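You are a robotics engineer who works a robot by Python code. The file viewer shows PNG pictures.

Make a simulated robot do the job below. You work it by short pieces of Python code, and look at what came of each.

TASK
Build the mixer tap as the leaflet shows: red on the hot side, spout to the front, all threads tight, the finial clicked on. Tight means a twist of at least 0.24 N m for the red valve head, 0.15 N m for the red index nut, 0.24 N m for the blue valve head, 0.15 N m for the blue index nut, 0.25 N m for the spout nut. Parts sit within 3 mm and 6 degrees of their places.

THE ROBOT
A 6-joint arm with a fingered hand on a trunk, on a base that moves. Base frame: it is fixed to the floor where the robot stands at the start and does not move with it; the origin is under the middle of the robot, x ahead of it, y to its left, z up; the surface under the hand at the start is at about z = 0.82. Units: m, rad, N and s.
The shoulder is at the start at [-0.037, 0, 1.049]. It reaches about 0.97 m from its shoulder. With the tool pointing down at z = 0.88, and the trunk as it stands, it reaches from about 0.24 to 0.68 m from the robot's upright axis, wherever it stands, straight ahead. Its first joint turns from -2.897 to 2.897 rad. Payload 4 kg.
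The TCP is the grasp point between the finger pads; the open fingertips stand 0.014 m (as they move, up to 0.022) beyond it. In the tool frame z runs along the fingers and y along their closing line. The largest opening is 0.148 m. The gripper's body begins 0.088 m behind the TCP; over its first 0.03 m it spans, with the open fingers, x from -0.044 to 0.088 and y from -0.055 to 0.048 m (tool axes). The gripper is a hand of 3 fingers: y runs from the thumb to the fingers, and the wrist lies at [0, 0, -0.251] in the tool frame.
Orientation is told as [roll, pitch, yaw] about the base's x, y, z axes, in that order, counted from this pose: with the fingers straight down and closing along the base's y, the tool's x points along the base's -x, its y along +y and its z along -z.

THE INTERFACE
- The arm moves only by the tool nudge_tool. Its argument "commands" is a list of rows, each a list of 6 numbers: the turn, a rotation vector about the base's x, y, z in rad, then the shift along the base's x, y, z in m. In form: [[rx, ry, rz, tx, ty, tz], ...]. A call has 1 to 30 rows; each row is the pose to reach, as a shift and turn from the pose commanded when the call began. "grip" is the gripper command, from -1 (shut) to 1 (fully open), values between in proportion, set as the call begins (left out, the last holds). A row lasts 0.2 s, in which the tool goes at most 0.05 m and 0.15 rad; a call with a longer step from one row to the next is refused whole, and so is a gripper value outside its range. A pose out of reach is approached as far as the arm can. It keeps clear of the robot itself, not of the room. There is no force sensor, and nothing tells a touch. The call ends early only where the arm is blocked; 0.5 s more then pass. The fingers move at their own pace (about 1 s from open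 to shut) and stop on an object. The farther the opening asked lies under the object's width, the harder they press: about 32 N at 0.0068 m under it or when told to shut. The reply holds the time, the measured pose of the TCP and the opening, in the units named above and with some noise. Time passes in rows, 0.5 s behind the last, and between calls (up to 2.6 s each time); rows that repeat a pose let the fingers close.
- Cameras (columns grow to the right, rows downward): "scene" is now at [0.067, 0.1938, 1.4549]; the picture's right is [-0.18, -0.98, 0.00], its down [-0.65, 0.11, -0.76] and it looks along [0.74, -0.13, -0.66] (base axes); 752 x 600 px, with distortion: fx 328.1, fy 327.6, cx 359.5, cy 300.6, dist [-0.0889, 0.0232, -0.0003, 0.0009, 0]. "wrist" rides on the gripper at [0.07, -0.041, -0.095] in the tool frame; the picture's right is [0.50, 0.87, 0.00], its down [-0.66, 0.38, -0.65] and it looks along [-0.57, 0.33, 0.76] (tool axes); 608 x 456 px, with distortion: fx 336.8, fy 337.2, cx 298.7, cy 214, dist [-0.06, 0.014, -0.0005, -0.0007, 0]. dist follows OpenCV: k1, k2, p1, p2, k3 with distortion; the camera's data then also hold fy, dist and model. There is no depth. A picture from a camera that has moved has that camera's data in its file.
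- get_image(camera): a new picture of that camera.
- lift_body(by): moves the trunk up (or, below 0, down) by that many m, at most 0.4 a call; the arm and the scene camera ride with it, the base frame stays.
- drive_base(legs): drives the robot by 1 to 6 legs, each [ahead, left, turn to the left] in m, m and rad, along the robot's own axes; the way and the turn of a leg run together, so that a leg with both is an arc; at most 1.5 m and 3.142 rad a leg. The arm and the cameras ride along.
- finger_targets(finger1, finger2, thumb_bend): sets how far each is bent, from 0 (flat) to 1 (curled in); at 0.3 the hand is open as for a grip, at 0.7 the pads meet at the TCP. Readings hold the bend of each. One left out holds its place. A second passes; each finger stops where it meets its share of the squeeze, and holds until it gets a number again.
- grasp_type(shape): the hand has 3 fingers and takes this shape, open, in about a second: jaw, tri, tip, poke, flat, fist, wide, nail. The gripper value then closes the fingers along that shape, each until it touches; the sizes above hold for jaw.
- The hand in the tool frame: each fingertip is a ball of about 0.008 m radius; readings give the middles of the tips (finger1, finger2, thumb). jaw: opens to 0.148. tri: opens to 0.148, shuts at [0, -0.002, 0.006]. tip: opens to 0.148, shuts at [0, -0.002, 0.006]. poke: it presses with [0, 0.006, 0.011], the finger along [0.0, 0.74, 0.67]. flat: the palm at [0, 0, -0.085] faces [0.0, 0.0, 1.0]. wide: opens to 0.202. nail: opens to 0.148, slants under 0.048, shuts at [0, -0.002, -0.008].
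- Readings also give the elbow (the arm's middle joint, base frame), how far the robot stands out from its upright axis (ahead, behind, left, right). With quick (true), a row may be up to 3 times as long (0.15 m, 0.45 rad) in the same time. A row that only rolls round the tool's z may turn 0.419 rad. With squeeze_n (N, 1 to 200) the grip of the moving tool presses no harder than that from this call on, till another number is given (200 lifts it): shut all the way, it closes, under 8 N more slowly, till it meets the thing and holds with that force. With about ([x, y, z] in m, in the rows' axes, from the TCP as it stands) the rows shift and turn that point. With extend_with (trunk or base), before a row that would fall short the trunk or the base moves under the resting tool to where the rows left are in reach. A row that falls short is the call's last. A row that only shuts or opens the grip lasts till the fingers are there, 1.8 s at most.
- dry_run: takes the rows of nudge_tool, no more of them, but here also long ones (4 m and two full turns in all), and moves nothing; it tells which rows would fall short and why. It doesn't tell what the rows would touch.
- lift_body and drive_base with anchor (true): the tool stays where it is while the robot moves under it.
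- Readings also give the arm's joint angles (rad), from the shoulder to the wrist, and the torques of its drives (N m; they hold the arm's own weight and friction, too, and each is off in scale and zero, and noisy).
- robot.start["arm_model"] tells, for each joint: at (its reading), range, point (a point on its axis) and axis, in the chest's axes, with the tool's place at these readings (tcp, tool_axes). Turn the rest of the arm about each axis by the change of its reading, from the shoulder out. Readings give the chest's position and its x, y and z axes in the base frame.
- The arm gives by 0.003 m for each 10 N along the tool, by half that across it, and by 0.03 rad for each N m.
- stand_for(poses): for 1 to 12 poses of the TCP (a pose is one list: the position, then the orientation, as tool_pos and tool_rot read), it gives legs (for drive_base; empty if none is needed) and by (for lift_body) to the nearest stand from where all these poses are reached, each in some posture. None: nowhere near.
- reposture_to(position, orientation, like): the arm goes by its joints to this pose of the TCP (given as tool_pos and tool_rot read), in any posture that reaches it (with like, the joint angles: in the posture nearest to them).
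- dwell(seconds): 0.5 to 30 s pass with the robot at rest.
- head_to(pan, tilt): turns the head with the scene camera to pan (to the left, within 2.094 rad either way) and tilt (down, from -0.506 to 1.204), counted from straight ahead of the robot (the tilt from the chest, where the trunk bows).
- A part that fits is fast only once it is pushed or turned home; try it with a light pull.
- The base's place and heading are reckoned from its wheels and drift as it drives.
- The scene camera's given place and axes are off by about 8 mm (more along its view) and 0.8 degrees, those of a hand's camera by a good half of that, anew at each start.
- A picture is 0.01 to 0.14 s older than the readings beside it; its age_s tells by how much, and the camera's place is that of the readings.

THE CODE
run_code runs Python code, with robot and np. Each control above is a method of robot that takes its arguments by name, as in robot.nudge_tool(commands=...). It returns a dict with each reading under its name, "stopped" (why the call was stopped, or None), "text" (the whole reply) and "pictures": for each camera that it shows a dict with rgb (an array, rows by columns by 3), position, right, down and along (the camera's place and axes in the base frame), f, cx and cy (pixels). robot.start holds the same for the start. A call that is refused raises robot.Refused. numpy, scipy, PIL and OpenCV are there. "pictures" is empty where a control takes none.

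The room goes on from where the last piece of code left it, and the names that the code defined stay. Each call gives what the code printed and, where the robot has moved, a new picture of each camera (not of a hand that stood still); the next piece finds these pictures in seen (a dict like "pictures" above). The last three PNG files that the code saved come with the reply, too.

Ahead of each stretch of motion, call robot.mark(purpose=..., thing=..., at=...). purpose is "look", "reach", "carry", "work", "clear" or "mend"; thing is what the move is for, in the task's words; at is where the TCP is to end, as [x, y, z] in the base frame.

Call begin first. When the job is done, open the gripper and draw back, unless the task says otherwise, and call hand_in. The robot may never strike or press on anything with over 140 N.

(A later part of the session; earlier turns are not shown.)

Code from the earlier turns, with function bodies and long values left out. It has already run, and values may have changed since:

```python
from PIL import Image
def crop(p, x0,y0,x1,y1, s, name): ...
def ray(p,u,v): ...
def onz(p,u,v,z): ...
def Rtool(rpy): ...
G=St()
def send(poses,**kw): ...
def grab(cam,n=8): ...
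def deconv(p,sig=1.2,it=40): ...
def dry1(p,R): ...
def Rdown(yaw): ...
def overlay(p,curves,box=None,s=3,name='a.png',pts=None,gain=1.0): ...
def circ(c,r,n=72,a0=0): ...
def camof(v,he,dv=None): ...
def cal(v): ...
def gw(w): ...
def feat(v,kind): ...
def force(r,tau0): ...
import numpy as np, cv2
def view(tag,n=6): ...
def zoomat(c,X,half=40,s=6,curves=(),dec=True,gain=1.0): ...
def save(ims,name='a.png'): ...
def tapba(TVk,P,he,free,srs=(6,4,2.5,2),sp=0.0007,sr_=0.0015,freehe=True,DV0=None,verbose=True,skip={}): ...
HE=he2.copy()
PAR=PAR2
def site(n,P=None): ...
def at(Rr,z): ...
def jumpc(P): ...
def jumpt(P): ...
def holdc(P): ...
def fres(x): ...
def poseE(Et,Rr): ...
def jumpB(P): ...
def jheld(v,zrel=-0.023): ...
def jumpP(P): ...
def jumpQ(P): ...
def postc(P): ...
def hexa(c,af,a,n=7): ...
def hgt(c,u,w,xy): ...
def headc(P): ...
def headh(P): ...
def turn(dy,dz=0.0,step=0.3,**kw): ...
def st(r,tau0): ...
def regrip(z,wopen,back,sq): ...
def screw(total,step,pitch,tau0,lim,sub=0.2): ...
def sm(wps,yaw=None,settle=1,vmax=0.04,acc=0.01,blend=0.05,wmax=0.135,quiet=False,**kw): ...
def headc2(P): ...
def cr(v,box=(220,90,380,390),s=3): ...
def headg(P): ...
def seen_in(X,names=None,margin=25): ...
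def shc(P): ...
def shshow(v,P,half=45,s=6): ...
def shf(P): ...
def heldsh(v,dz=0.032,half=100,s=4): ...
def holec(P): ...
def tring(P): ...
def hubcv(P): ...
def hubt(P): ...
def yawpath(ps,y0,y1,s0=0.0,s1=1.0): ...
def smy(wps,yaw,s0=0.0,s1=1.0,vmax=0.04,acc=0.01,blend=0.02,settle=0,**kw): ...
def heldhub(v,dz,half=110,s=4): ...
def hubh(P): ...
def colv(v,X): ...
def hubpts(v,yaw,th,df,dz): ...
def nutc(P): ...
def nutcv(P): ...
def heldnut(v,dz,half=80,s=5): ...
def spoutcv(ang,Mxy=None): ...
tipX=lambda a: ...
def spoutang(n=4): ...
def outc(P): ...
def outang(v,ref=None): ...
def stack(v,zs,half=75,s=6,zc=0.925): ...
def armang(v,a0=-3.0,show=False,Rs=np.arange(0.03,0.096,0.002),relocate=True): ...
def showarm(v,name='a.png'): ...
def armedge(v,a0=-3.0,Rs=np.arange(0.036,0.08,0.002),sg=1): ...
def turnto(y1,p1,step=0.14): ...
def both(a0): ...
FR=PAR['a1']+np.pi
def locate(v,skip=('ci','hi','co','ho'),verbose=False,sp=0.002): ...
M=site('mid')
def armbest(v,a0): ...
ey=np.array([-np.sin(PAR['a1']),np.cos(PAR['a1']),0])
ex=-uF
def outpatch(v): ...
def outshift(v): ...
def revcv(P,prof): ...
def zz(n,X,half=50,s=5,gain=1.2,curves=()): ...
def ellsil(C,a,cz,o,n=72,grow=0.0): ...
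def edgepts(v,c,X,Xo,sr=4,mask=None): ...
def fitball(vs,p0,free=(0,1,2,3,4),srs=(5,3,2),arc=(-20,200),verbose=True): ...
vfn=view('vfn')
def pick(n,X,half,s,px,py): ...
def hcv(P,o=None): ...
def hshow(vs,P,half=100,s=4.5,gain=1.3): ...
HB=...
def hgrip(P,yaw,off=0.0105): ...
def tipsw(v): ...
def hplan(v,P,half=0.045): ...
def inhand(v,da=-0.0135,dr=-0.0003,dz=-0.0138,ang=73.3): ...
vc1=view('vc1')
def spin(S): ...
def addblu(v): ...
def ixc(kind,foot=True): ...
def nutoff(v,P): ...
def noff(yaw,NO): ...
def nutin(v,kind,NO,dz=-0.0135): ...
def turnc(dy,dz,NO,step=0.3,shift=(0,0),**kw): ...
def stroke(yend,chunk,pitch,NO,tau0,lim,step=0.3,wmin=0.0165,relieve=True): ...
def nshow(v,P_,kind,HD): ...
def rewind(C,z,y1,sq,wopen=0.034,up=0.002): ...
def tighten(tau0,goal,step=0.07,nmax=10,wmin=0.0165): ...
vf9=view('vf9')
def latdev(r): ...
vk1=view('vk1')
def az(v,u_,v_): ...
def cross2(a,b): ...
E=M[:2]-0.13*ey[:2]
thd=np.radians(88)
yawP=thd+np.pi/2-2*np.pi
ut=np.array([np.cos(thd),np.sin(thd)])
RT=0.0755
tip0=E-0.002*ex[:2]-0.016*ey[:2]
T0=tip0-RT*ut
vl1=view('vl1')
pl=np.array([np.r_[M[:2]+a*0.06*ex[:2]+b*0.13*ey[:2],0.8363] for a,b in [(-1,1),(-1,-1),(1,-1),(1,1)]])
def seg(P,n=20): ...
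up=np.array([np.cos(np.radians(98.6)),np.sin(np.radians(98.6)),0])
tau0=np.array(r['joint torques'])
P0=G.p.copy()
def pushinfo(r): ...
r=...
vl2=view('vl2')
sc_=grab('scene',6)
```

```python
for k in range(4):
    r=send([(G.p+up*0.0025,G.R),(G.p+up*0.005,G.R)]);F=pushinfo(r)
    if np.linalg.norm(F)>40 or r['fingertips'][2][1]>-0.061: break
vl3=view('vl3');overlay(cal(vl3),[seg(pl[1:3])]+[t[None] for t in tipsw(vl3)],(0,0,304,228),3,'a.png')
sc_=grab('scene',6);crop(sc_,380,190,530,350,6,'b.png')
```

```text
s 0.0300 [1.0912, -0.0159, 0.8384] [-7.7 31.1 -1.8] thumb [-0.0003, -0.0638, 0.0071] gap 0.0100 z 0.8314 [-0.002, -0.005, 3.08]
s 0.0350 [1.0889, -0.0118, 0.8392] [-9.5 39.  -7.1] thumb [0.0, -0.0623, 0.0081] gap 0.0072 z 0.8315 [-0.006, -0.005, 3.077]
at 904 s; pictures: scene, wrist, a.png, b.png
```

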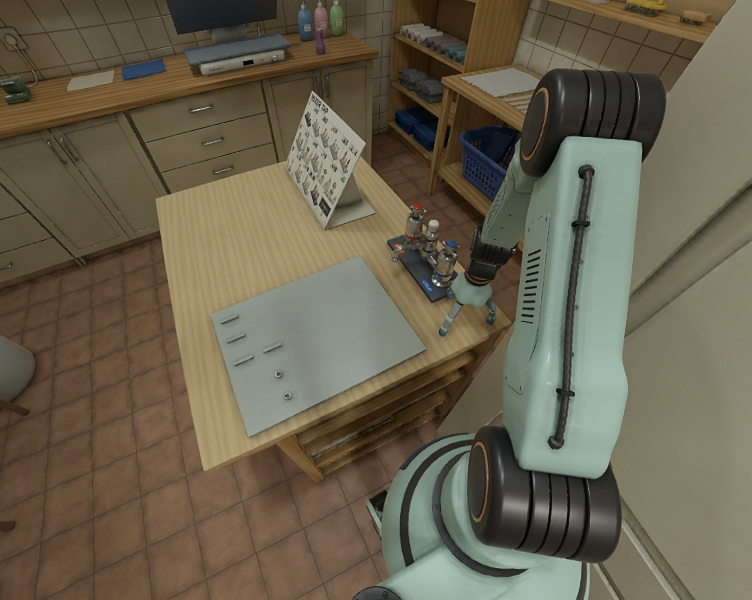

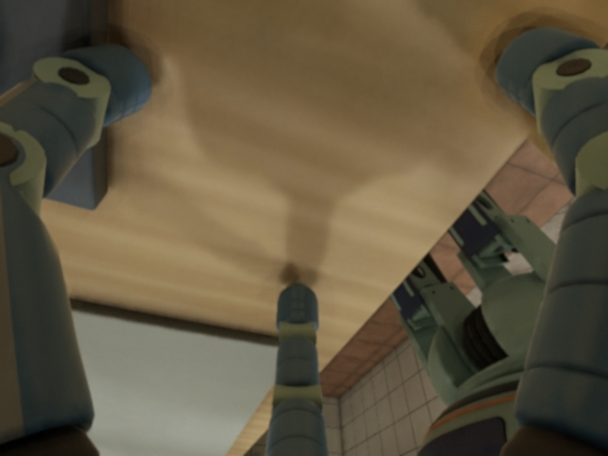

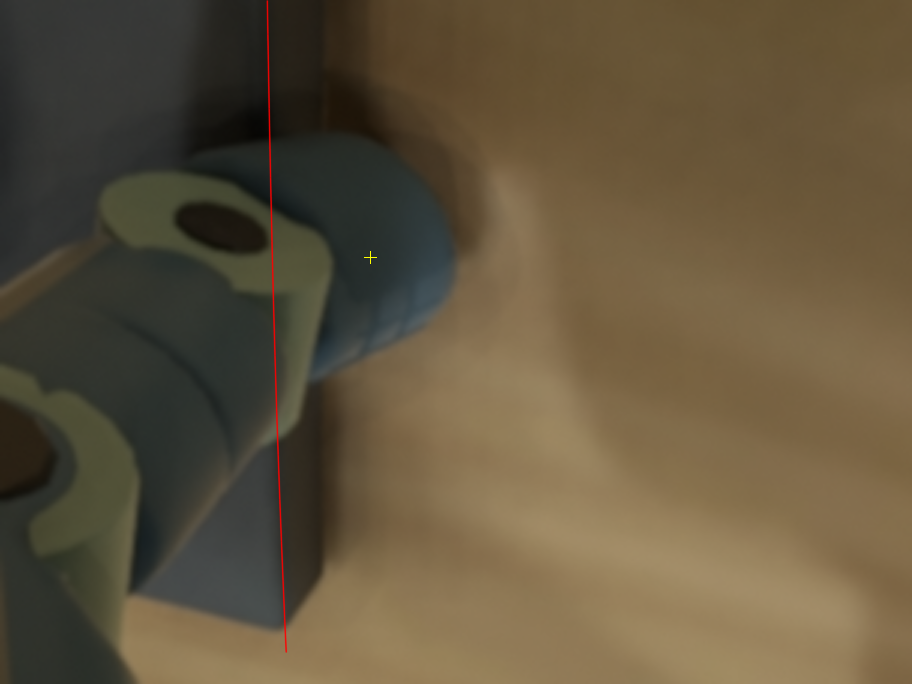

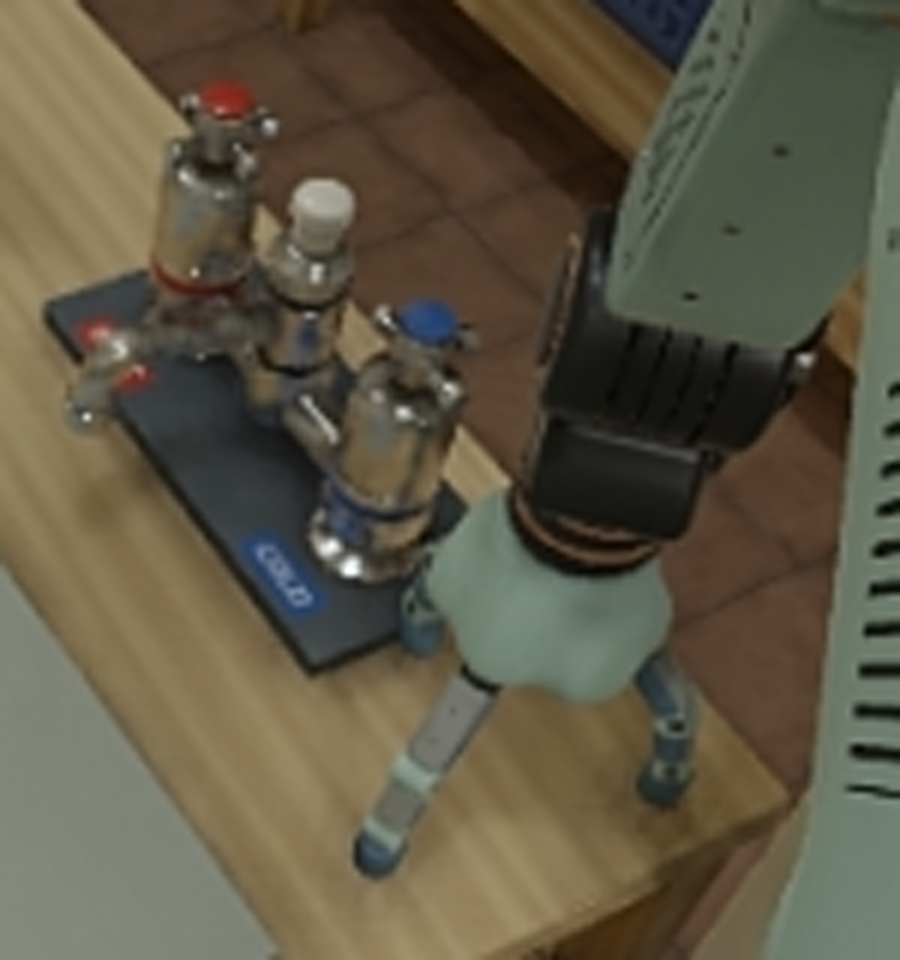

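```python
for k in range(4):
    r=send([(G.p+up*0.0025+[0,0,0.0002],G.R),(G.p+up*0.005+[0,0,0.0004],G.R)]);F=pushinfo(r)
    if np.linalg.norm(F)>55 or r['fingertips'][2][1]>-0.055: break
vl4=view('vl4');overlay(cal(vl4),[seg(pl[1:3])]+[t[None] for t in tipsw(vl4)],(0,0,304,228),3,'a.png')
sc_=grab('scene',6);crop(sc_,380,190,530,350,6,'b.png')
```

```text
s 0.0400 [1.0887, -0.0077, 0.8416] [-7.6 39.2 -7.7] thumb [-0.0003, -0.0609, 0.0098] gap 0.0044 z 0.8323 [-0.008, -0.006, 3.078]
s 0.0450 [1.0868, -0.0036, 0.8415] [ -5.1  39.3 -10.3] thumb [0.0002, -0.0623, 0.0107] gap -0.0013 z 0.8311 [-0.005, -0.005, 3.085]
s 0.0500 [1.0851, 0.0026, 0.8394] [-3.5 37.2 -9.6] thumb [-0.0001, -0.0639, 0.0106] gap -0.0093 z 0.8289 [-0.001, -0.005, 3.092]
s 0.0550 [1.085, 0.0074, 0.8403] [-3.4 35.1 -0.5] thumb [-0.0005, -0.0628, 0.0094] gap -0.0130 z 0.8310 [-0.001, -0.005, 3.09]
at 908 s; pictures: scene, wrist, a.png, b.png
```

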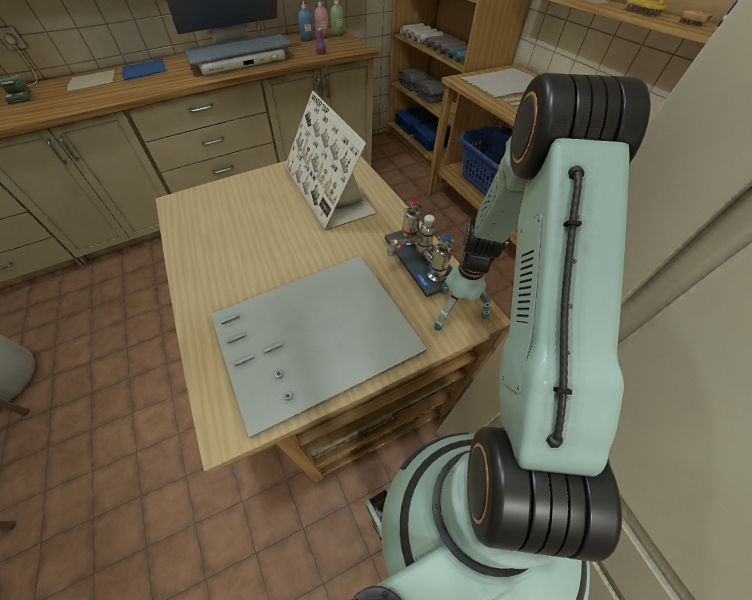

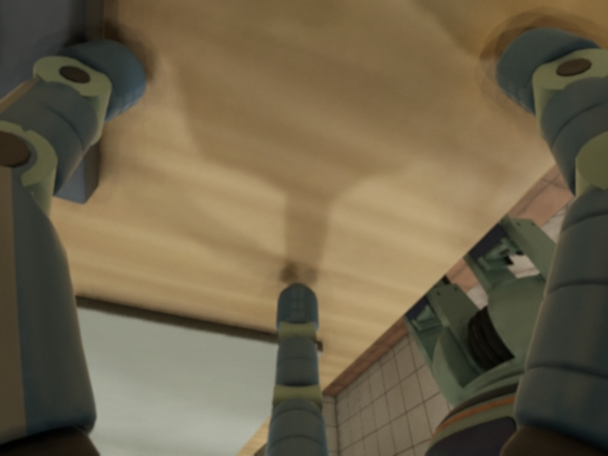

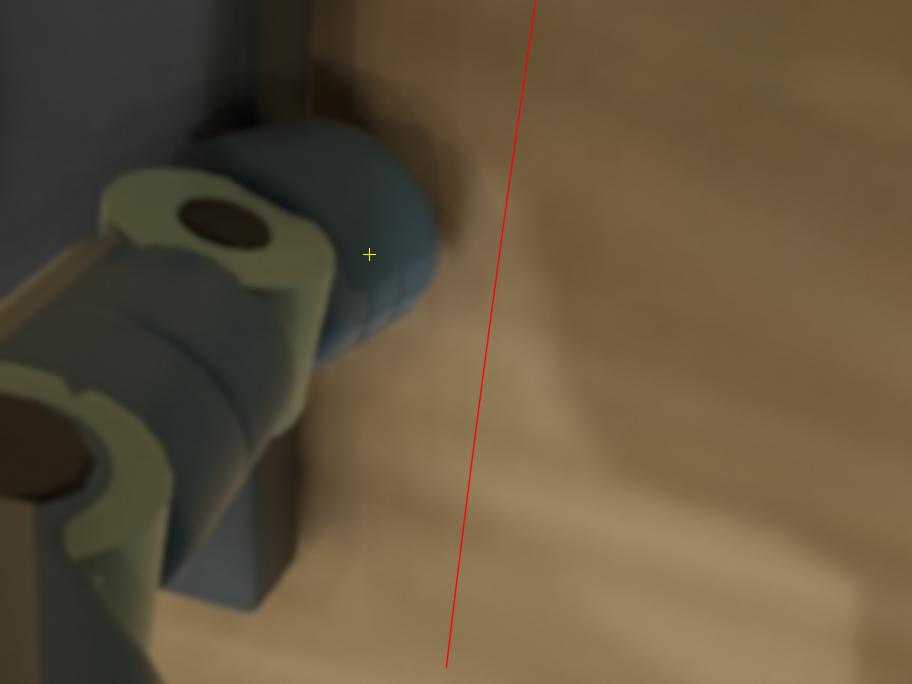

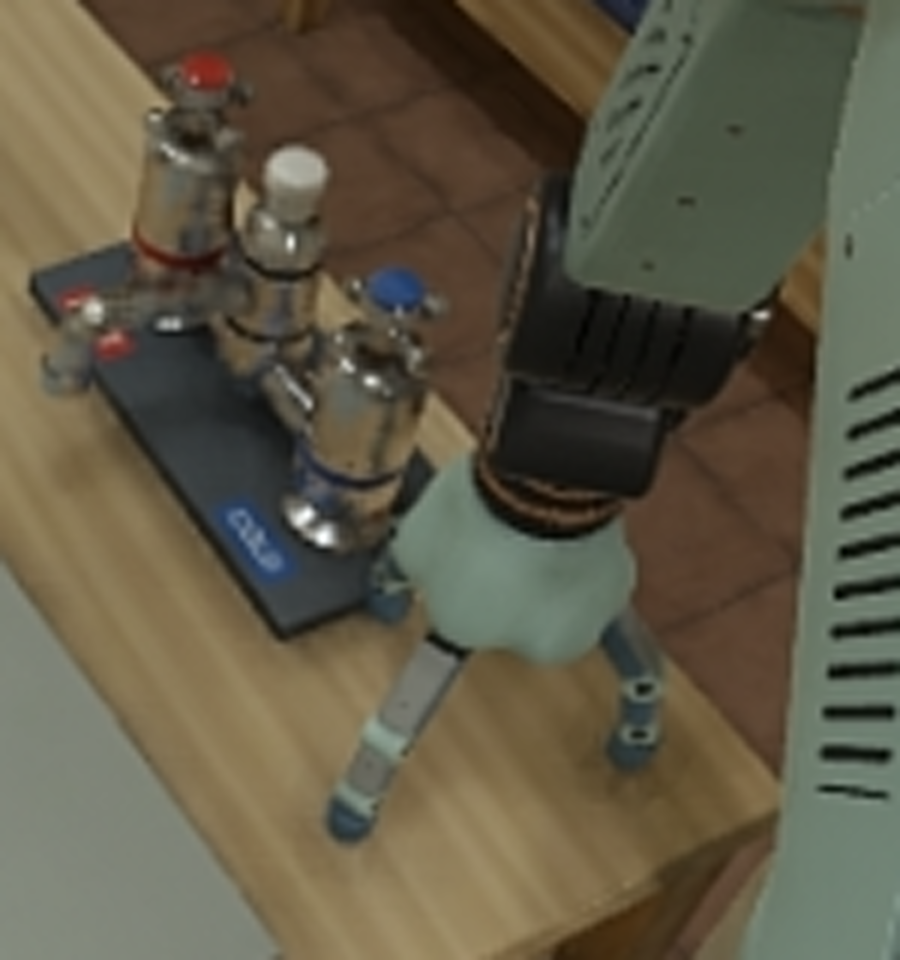

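```python
def platepose(v,show=True,P=None):
    Pn=dict(PAR);Pn.update(P or {})
    def cur(Pn):
        a=Pn['a1'];ex_=np.array([np.cos(a),np.sin(a),0]);ey_=np.array([-np.sin(a),np.cos(a),0]);C=np.array([Pn['x1'],Pn['y1'],0])
        return C,ex_,ey_
    return cur(Pn)
c=cal(vl4)
im=zoomat(c,onz(c,70,110,0.83),110,4,[],gain=1.8);print(im[1]);save([im[0]],'a.png')
c3_=cal(vl3);print(onz(c3_,283/3,630/3,0.8363),pl[1],onz(c,255/3,611/3,0.8363))
```

```text
(0, 0)
[1.0418 0.0518 0.8363] [1.0381 0.0513 0.8363] [1.0362 0.0754 0.8363]
at 908 s; pictures: a.png
```

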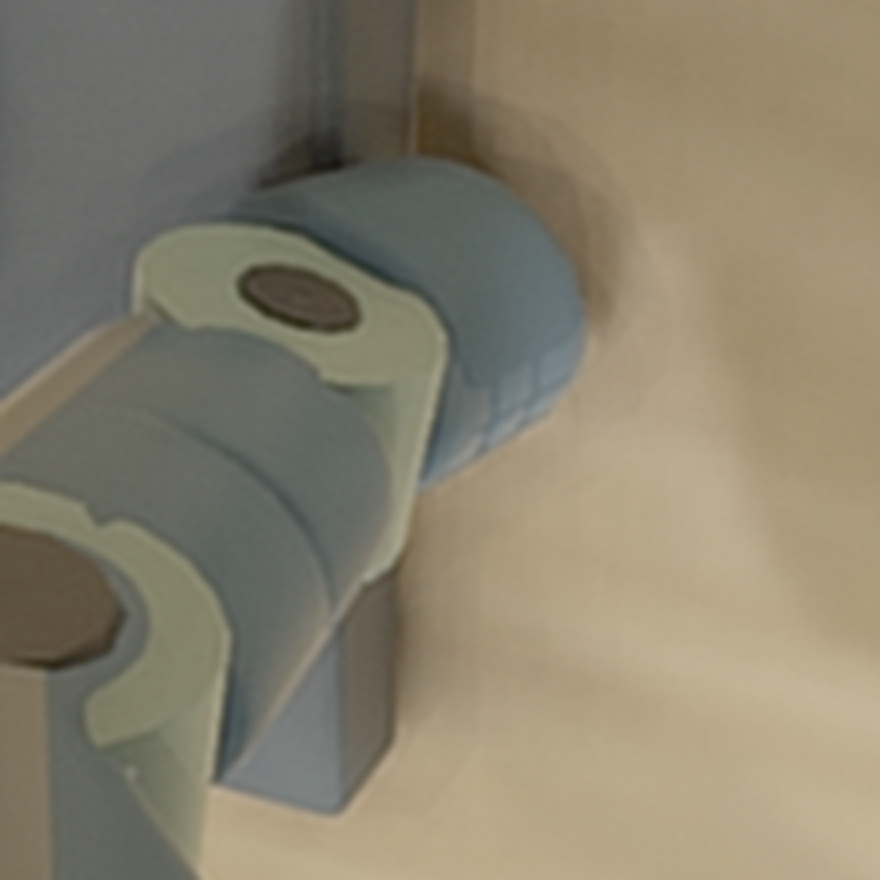

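```python
def edgeang(v,cols=(60,135),rows=((2,36),(150,182))):
    c=cal(v);F=cv2.GaussianBlur(feat(v,'yel'),(0,0),0.7);P=[]
    for a,b in rows:
        for y in range(a,b,2):
            g=np.diff(F[y,cols[0]:cols[1]]);j=g.argmax();P.append(onz(c,cols[0]+j+0.5,y,0.8222)[:2])
    P=np.array(P)
    for it in range(3):
        k=np.polyfit(P[:,0],P[:,1],1);e=np.abs(np.polyval(k,P[:,0])-P[:,1]);P=P[e<max(0.0006,2.5*np.median(e))]
    return np.arctan(k[0]),k,len(P)
for v in (vl2,vl3,vl4):
    a,k,n=edgeang(v);print(np.degrees(a),np.polyval(k,1.09),n)
a,k,n=edgeang(vl4);ex_=np.array([np.cos(a),np.sin(a)]);ey_=np.array([-ex_[1],ex_[0]])
print(np.array([1.0362,0.0754])+0.0565*ex_+0.13*ey_, tipsw(vl4)[2])
```

```text
1.1119013947578837 0.05906642509083672 32
1.6129171249371053 0.06008548313463999 33
0.8146838745612995 0.08268041906396378 21
[1.0908 0.2062] [1.0879 0.0711 0.8313]
at 908 s; pictures: none, as the robot has not moved
```

```python
def ea(v,pts,s,z=0.8222):
    P=np.array([onz(cal(v),(x+0.5)/s-0.5,(y+0.5)/s-0.5,z)[:2] for x,y in pts]);d=P[0]-P[-1];return np.degrees(np.arctan2(d[1],d[0])),P
print(ea(vl2,[(371,10),(376,740)],4));print(ea(vl3,[(325,10),(323,560)],3));print(ea(vl4,[(417,20),(393,720)],4))
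print(ea(vl4,[(343,20),(341,780)],4,0.8363))
```

```text
(np.float64(6.49773901241024), array([[1.1109, 0.0599],
       [1.0423, 0.0521]]))
(np.float64(6.732508126463779), array([[1.1124, 0.0611],
       [1.0424, 0.0529]]))
(np.float64(5.389068960365525), array([[1.1047, 0.0831],
       [1.037 , 0.0767]]))
(np.float64(5.341304385327943), array([[1.1078, 0.0821],
       [1.041 , 0.0758]]))
at 908 s; pictures: none, as the robot has not moved
```

```python
up=np.array([np.cos(np.radians(95.0)),np.sin(np.radians(95.0)),0])
for L_ in (0.03,0.03):
    r=send([(G.p+up*L_*i/6+[0,0,0.0003*i/6],G.R) for i in range(1,7)]);F=pushinfo(r)
    if np.linalg.norm(F)>50 or r['fingertips'][2][1]>-0.056: break
vl5=view('vl5');c=cal(vl5)
save([zoomat(c,onz(c,70,110,0.83),110,4,[],gain=1.8)[0]],'a.png')
sc_=grab('scene',6);crop(sc_,360,170,510,330,6,'b.png')
```

```text
s 0.0849 [1.0835, 0.0362, 0.8421] [-4.5 39.6 -7.4] thumb [0.0004, -0.0574, 0.0088] gap -0.0364 z 0.8338 [-0.008, -0.004, 3.092]
s 0.1149 [1.0825, 0.0618, 0.8475] [ -6.8  45.  -18.7] thumb [-0.0001, -0.0386, 0.009] gap -0.0435 z 0.8387 [-0.006, -0.003, 3.092]
at 911 s; pictures: scene, wrist, a.png, b.png
```

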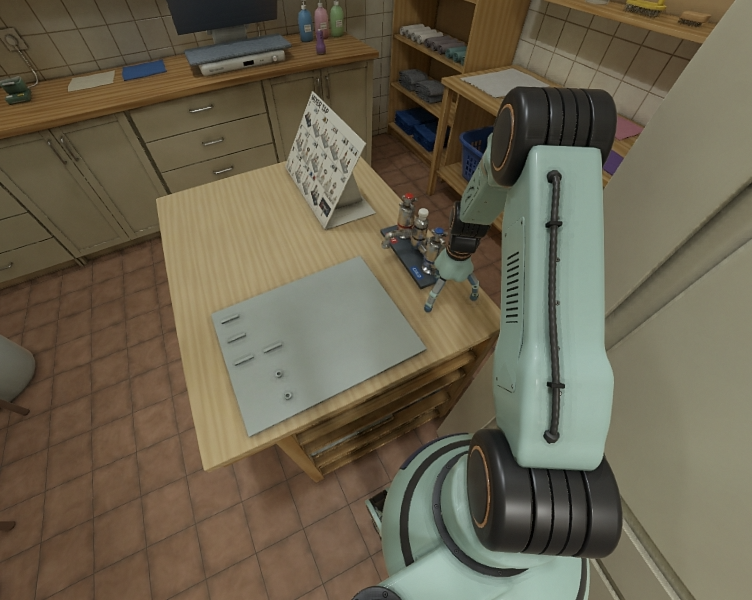

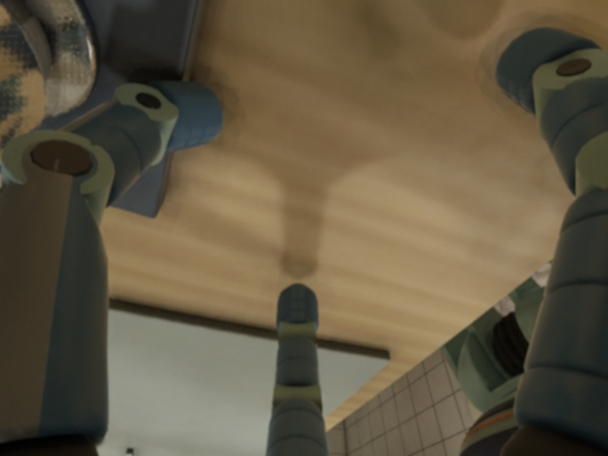

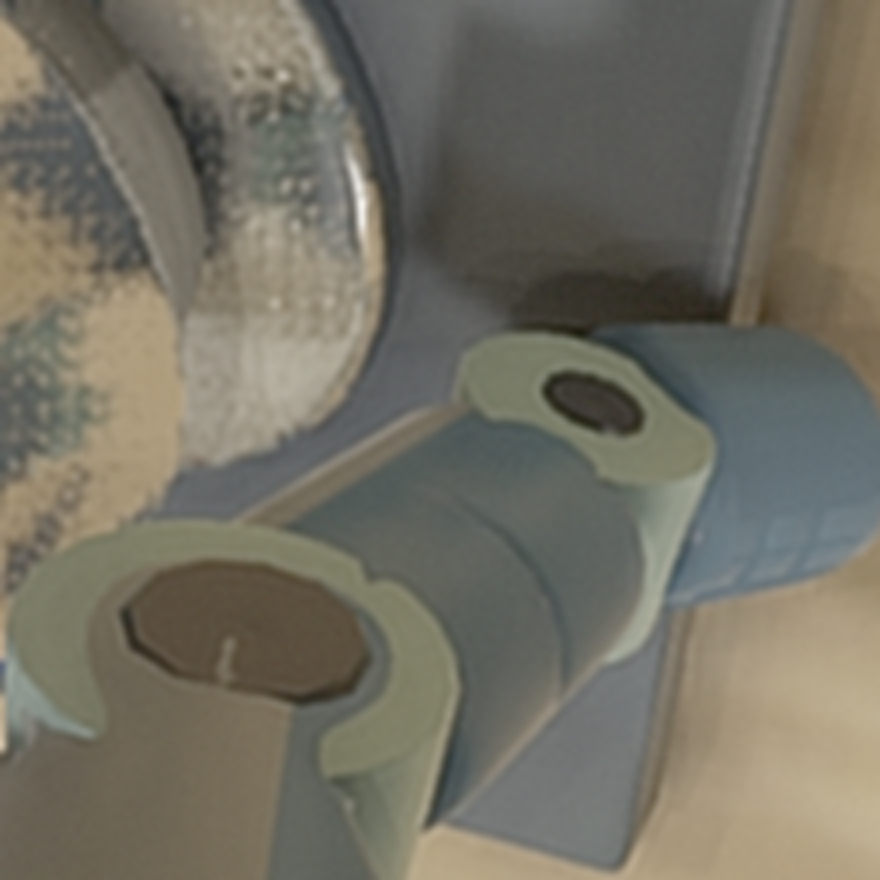

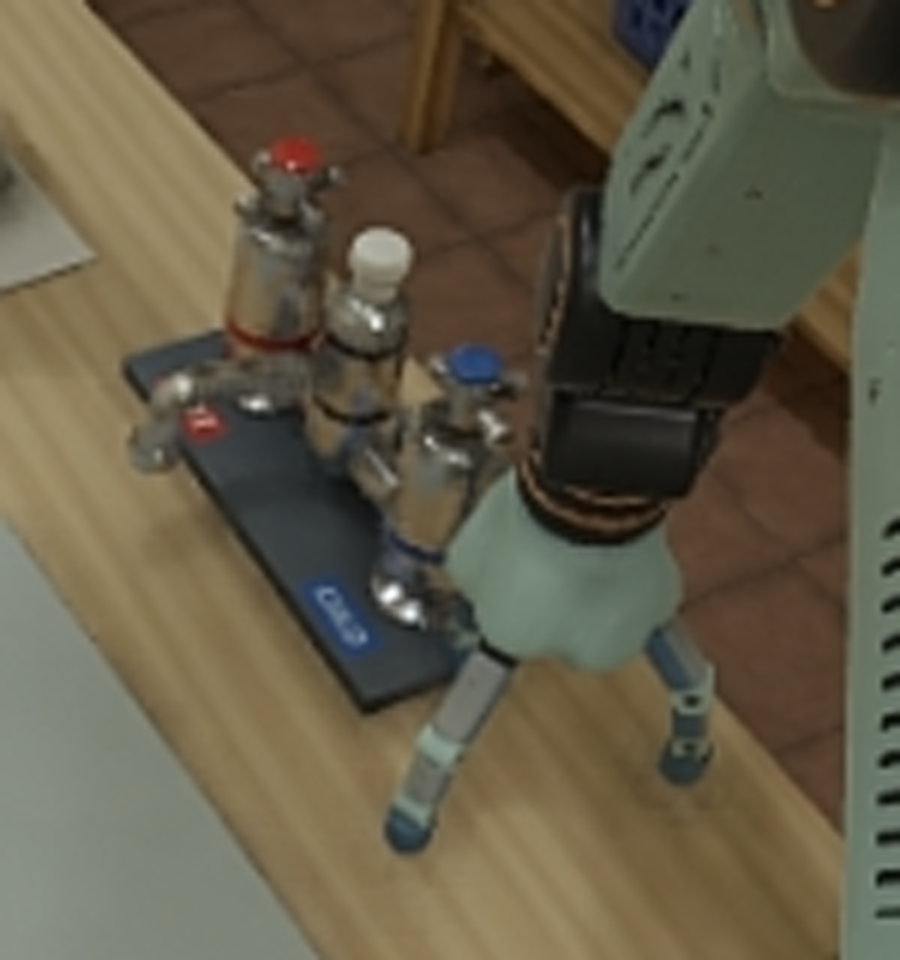

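```python
print(onz(c,(620+0.5)/4-0.5,(868+0.5)/4-0.5,0.8363),ea(vl5,[(770,20),(625,840)],4,0.8363))
robot.mark(purpose='mend',thing='tap base',at=list(map(float,G.p-up*0.06)))
r=sm([G.p-up*0.06],settle=0,vmax=0.012,acc=0.006);pushinfo(r)
vl6=view('vl6');c=cal(vl6)
save([zoomat(c,onz(c,70,110,0.83),110,4,[],gain=1.8)[0]],'a.png')
sc_=grab('scene',8);crop(sc_,360,170,510,330,6,'b.png')
```

```text
[1.0327 0.1051 0.8363] (np.float64(5.6797743539320775), array([[1.1156, 0.1133],
       [1.0368, 0.1055]]))
7 p [1.0831 0.0155 0.8364] rpy [ 0.016 -0.003  3.117] w 0.1397 q [0.58 0.78 0.   1.9  0.08 0.42 2.63] stop None t 912.9
s 0.0549 [1.0831, 0.0155, 0.8364] [ 1.2 15.8  5.9] thumb [0.0012, -0.0864, 0.0024] gap -0.0446 z 0.8326 [0.016, -0.003, 3.117]
at 913 s; pictures: scene, wrist, a.png, b.png
```

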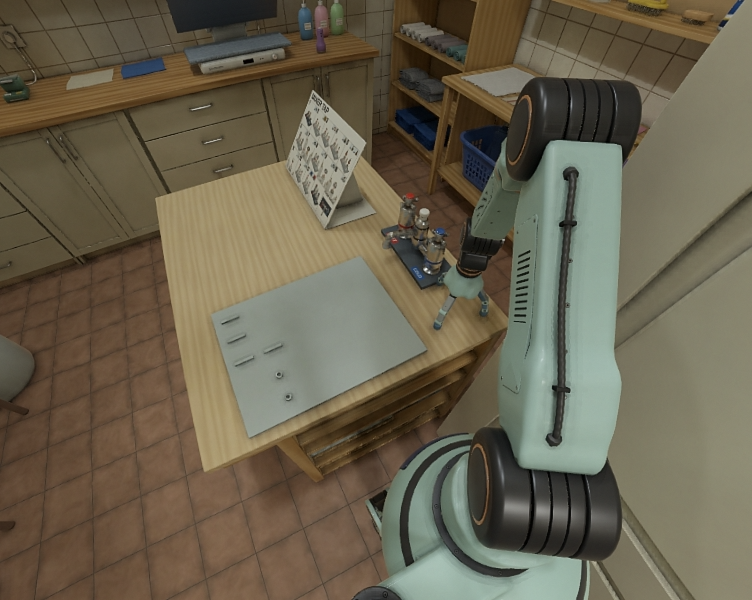

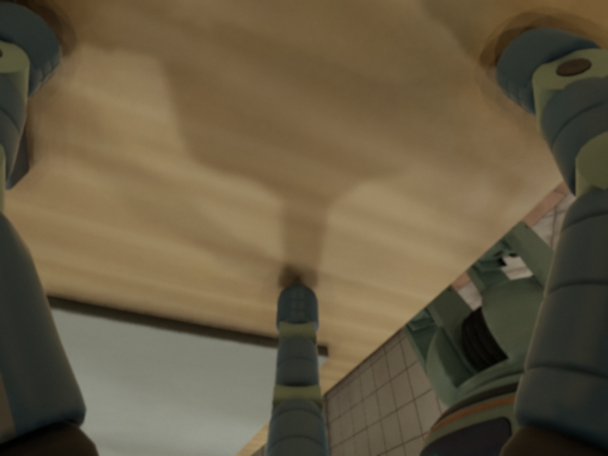

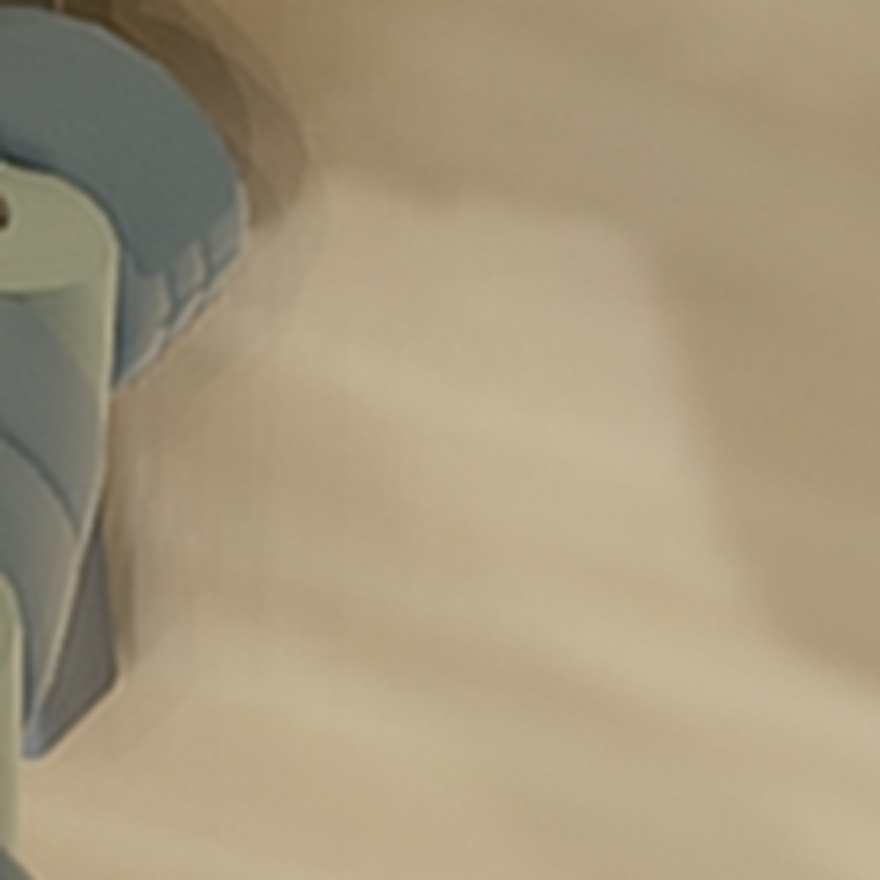

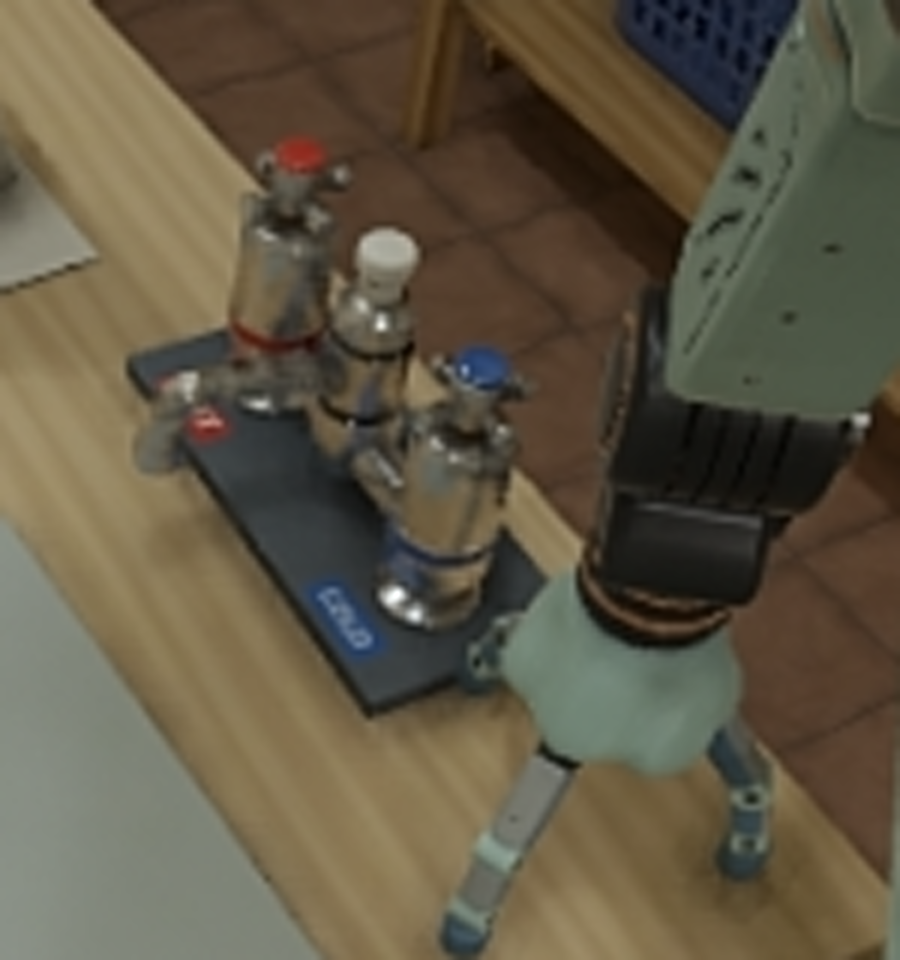

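```python
robot.mark(purpose='clear',thing='mixer tap',at=[0.93,0.222,1.04])
p=G.p-up*0.02
r=smy([p+[0,0,0.004],[1.075,-0.005,0.92],[1.055,0.02,1.035],[0.96,0.13,1.045],[0.93,0.222,1.04]],-0.41,0.33,1.0,vmax=0.035,acc=0.008,blend=0.02,settle=1,grip=1)
vz=view('vz',10);print(vz['pt'],r['fingertips'])
Image.fromarray(cv2.resize(deconv(cal(vz),1.1,20)['rgb'],None,fx=3,fy=3,interpolation=cv2.INTER_CUBIC)).save('a.png')
sc_=grab('scene',10);crop(sc_,360,170,480,300,8,'b.png')
```

```text
33 0.0147 p [0.9321 0.2197 1.0403] rpy [-0.005 -0.004 -0.412] w 0.1477 q [0.22 0.74 0.   1.19 0.01 1.14 0.31] stop None t 920.4
[0.9323 0.2206 1.0398] [[0.0708, 0.0408, 0.0062], [-0.0708, 0.0409, 0.0061], [-0.0004, -0.082, 0.0059]]
at 920 s; pictures: scene, wrist, a.png, b.png
```

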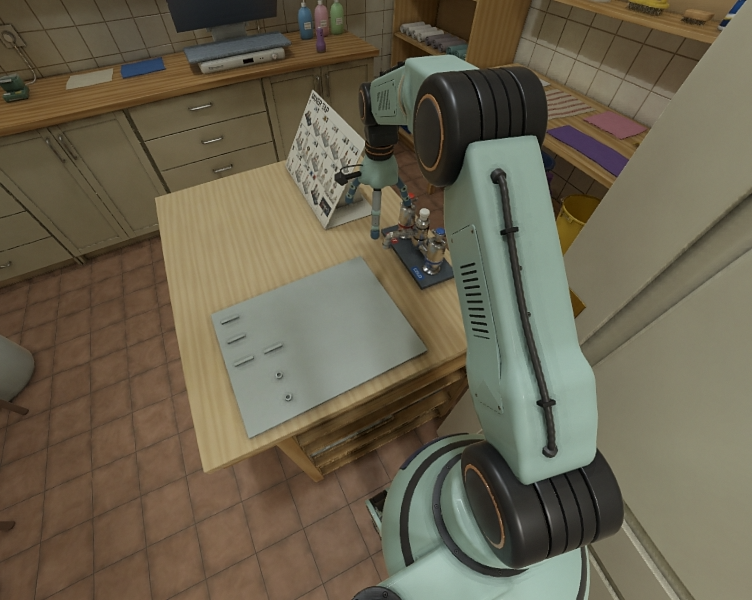

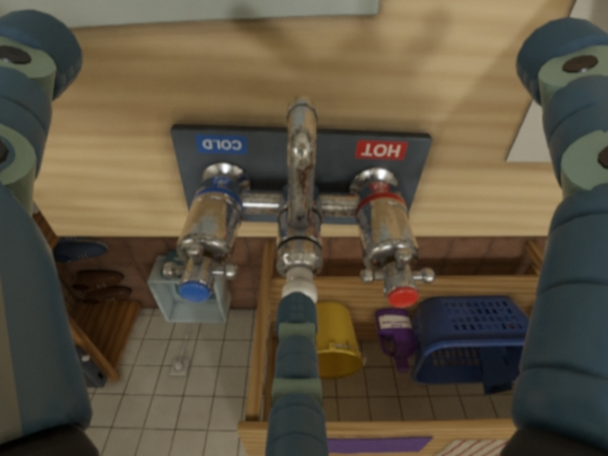

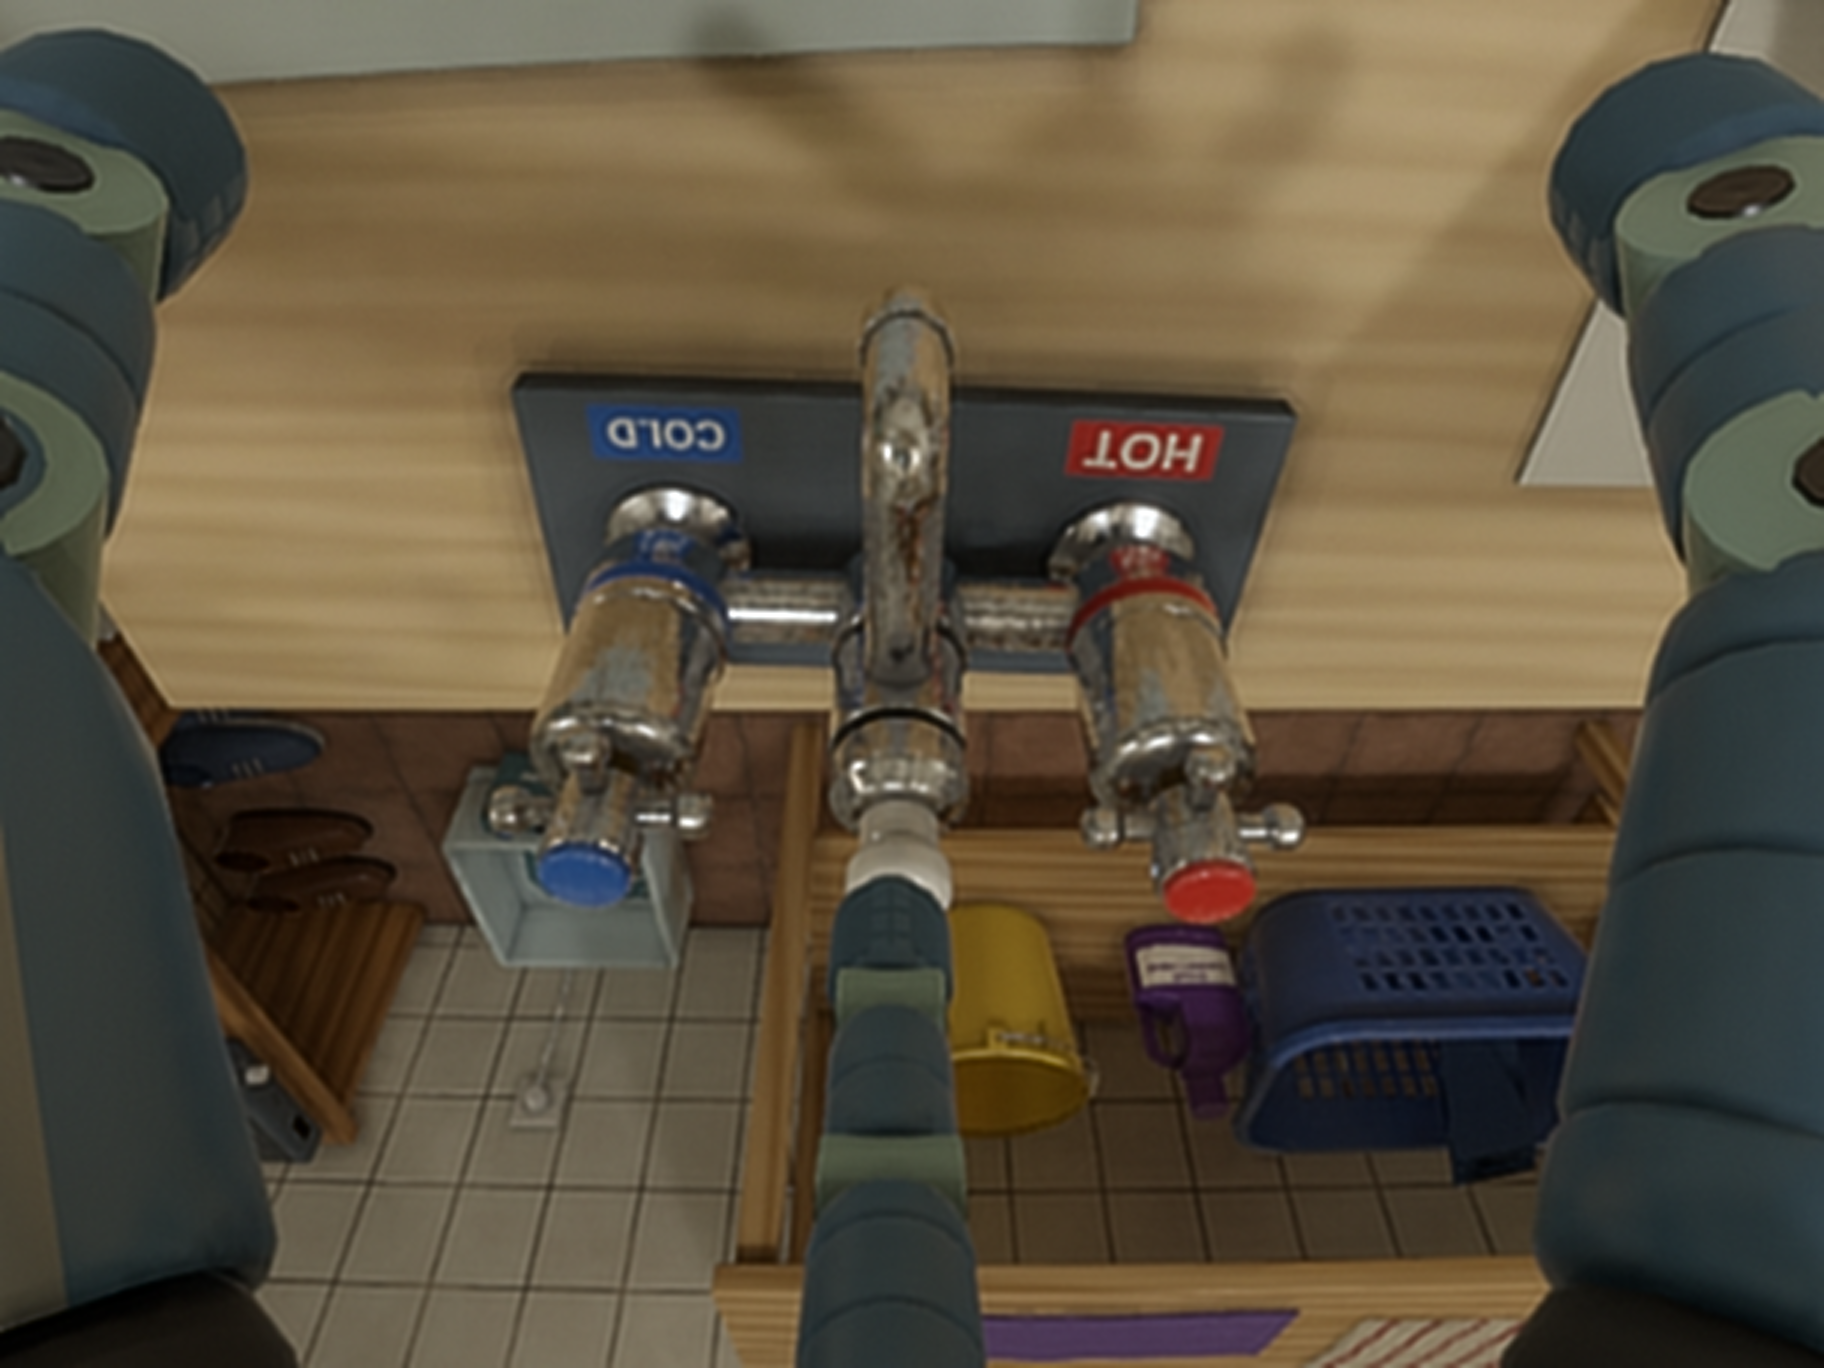

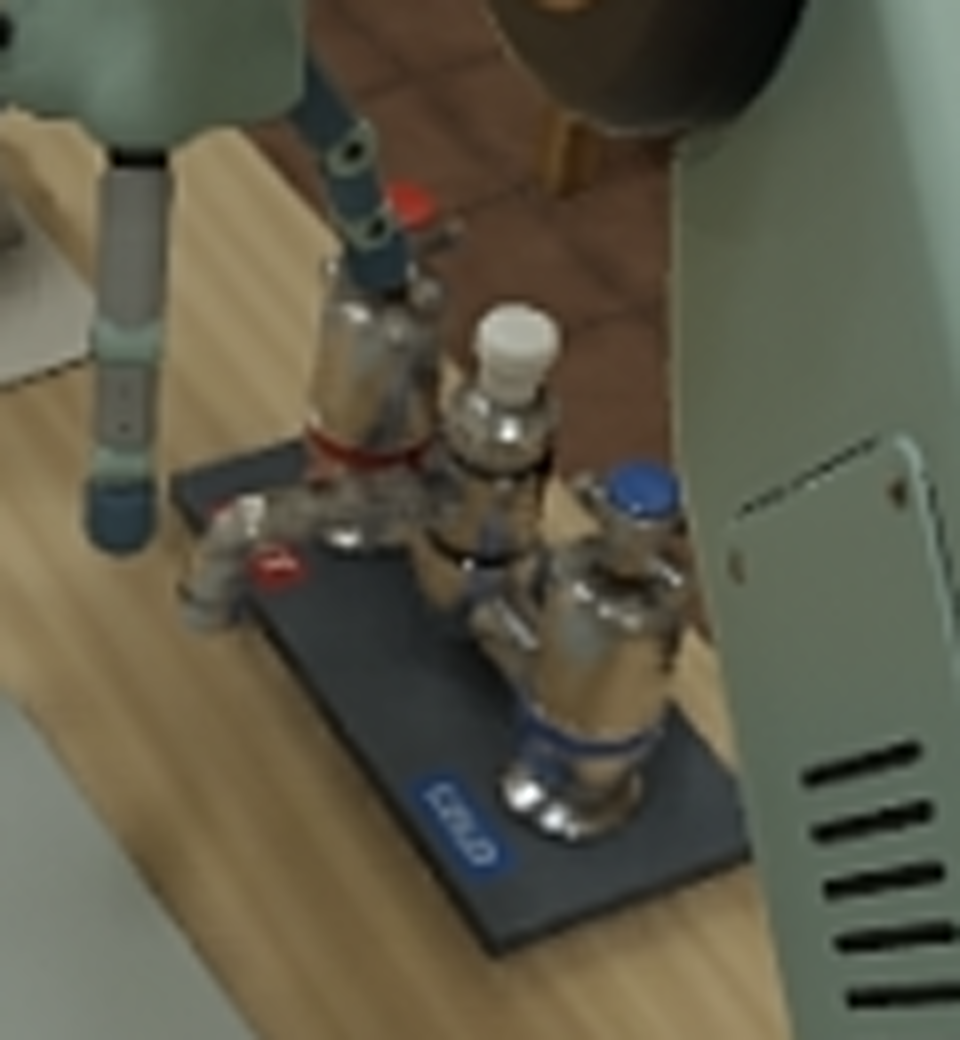

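```python
P1=dict(PAR,x1=1.076,y1=0.240,a1=np.radians(5.5))
P1,_,dvz=tapba([(vz,1)],P1,HE,['x1','y1','a1'],srs=(10,6,3,2),sp=0.0005,freehe=False,skip={'*':('ci','hi','co','ho')})
print(P1['x1'],P1['y1'],np.degrees(P1['a1']),'off original',np.hypot(P1['x1']-PAR['x0'],P1['y1']-PAR['y0']),np.degrees(P1['a1']-PAR['a0']))
Mold,FRold=M.copy(),FR
M=site('mid',P1);Hn=site('hot',P1);Cn=site('cold',P1);FR=np.pi+P1['a1']
c=camof(vz,HE,dvz[0]);cv=spoutcv(FR)
for S in (Hn,Cn):
    HD=dict(HB,x=S[0],y=S[1],z=0.9537,a=P1['a1']);cv+=hcv(HD,c['position'])[3:]+[circ([S[0],S[1],0.9668+0.0141],0.0113),circ([S[0],S[1],0.887],0.024),circ([S[0],S[1],0.939],0.024)]
cv+=[circ([M[0],M[1],0.961],0.0098),circ([M[0],M[1],0.94],0.019)]
overlay(deconv(c,1.1,20),cv,(150,85,450,320),6,'a.png');0
```

```text
vz [ 0.   0.   0.3  0.1 -0.3  0. ] {'lc': (30, 0.12), 'lh': (30, 0.15), 'pl': (68, 0.06)}
x1=1077.71(0.58) y1=238.84(0.64) a1=86.44(1.95)
1.077706213341864 0.2388350542374424 4.952697436270252 off original 0.032996130332329204 -2.587259194296825
at 920 s; pictures: a.png
```

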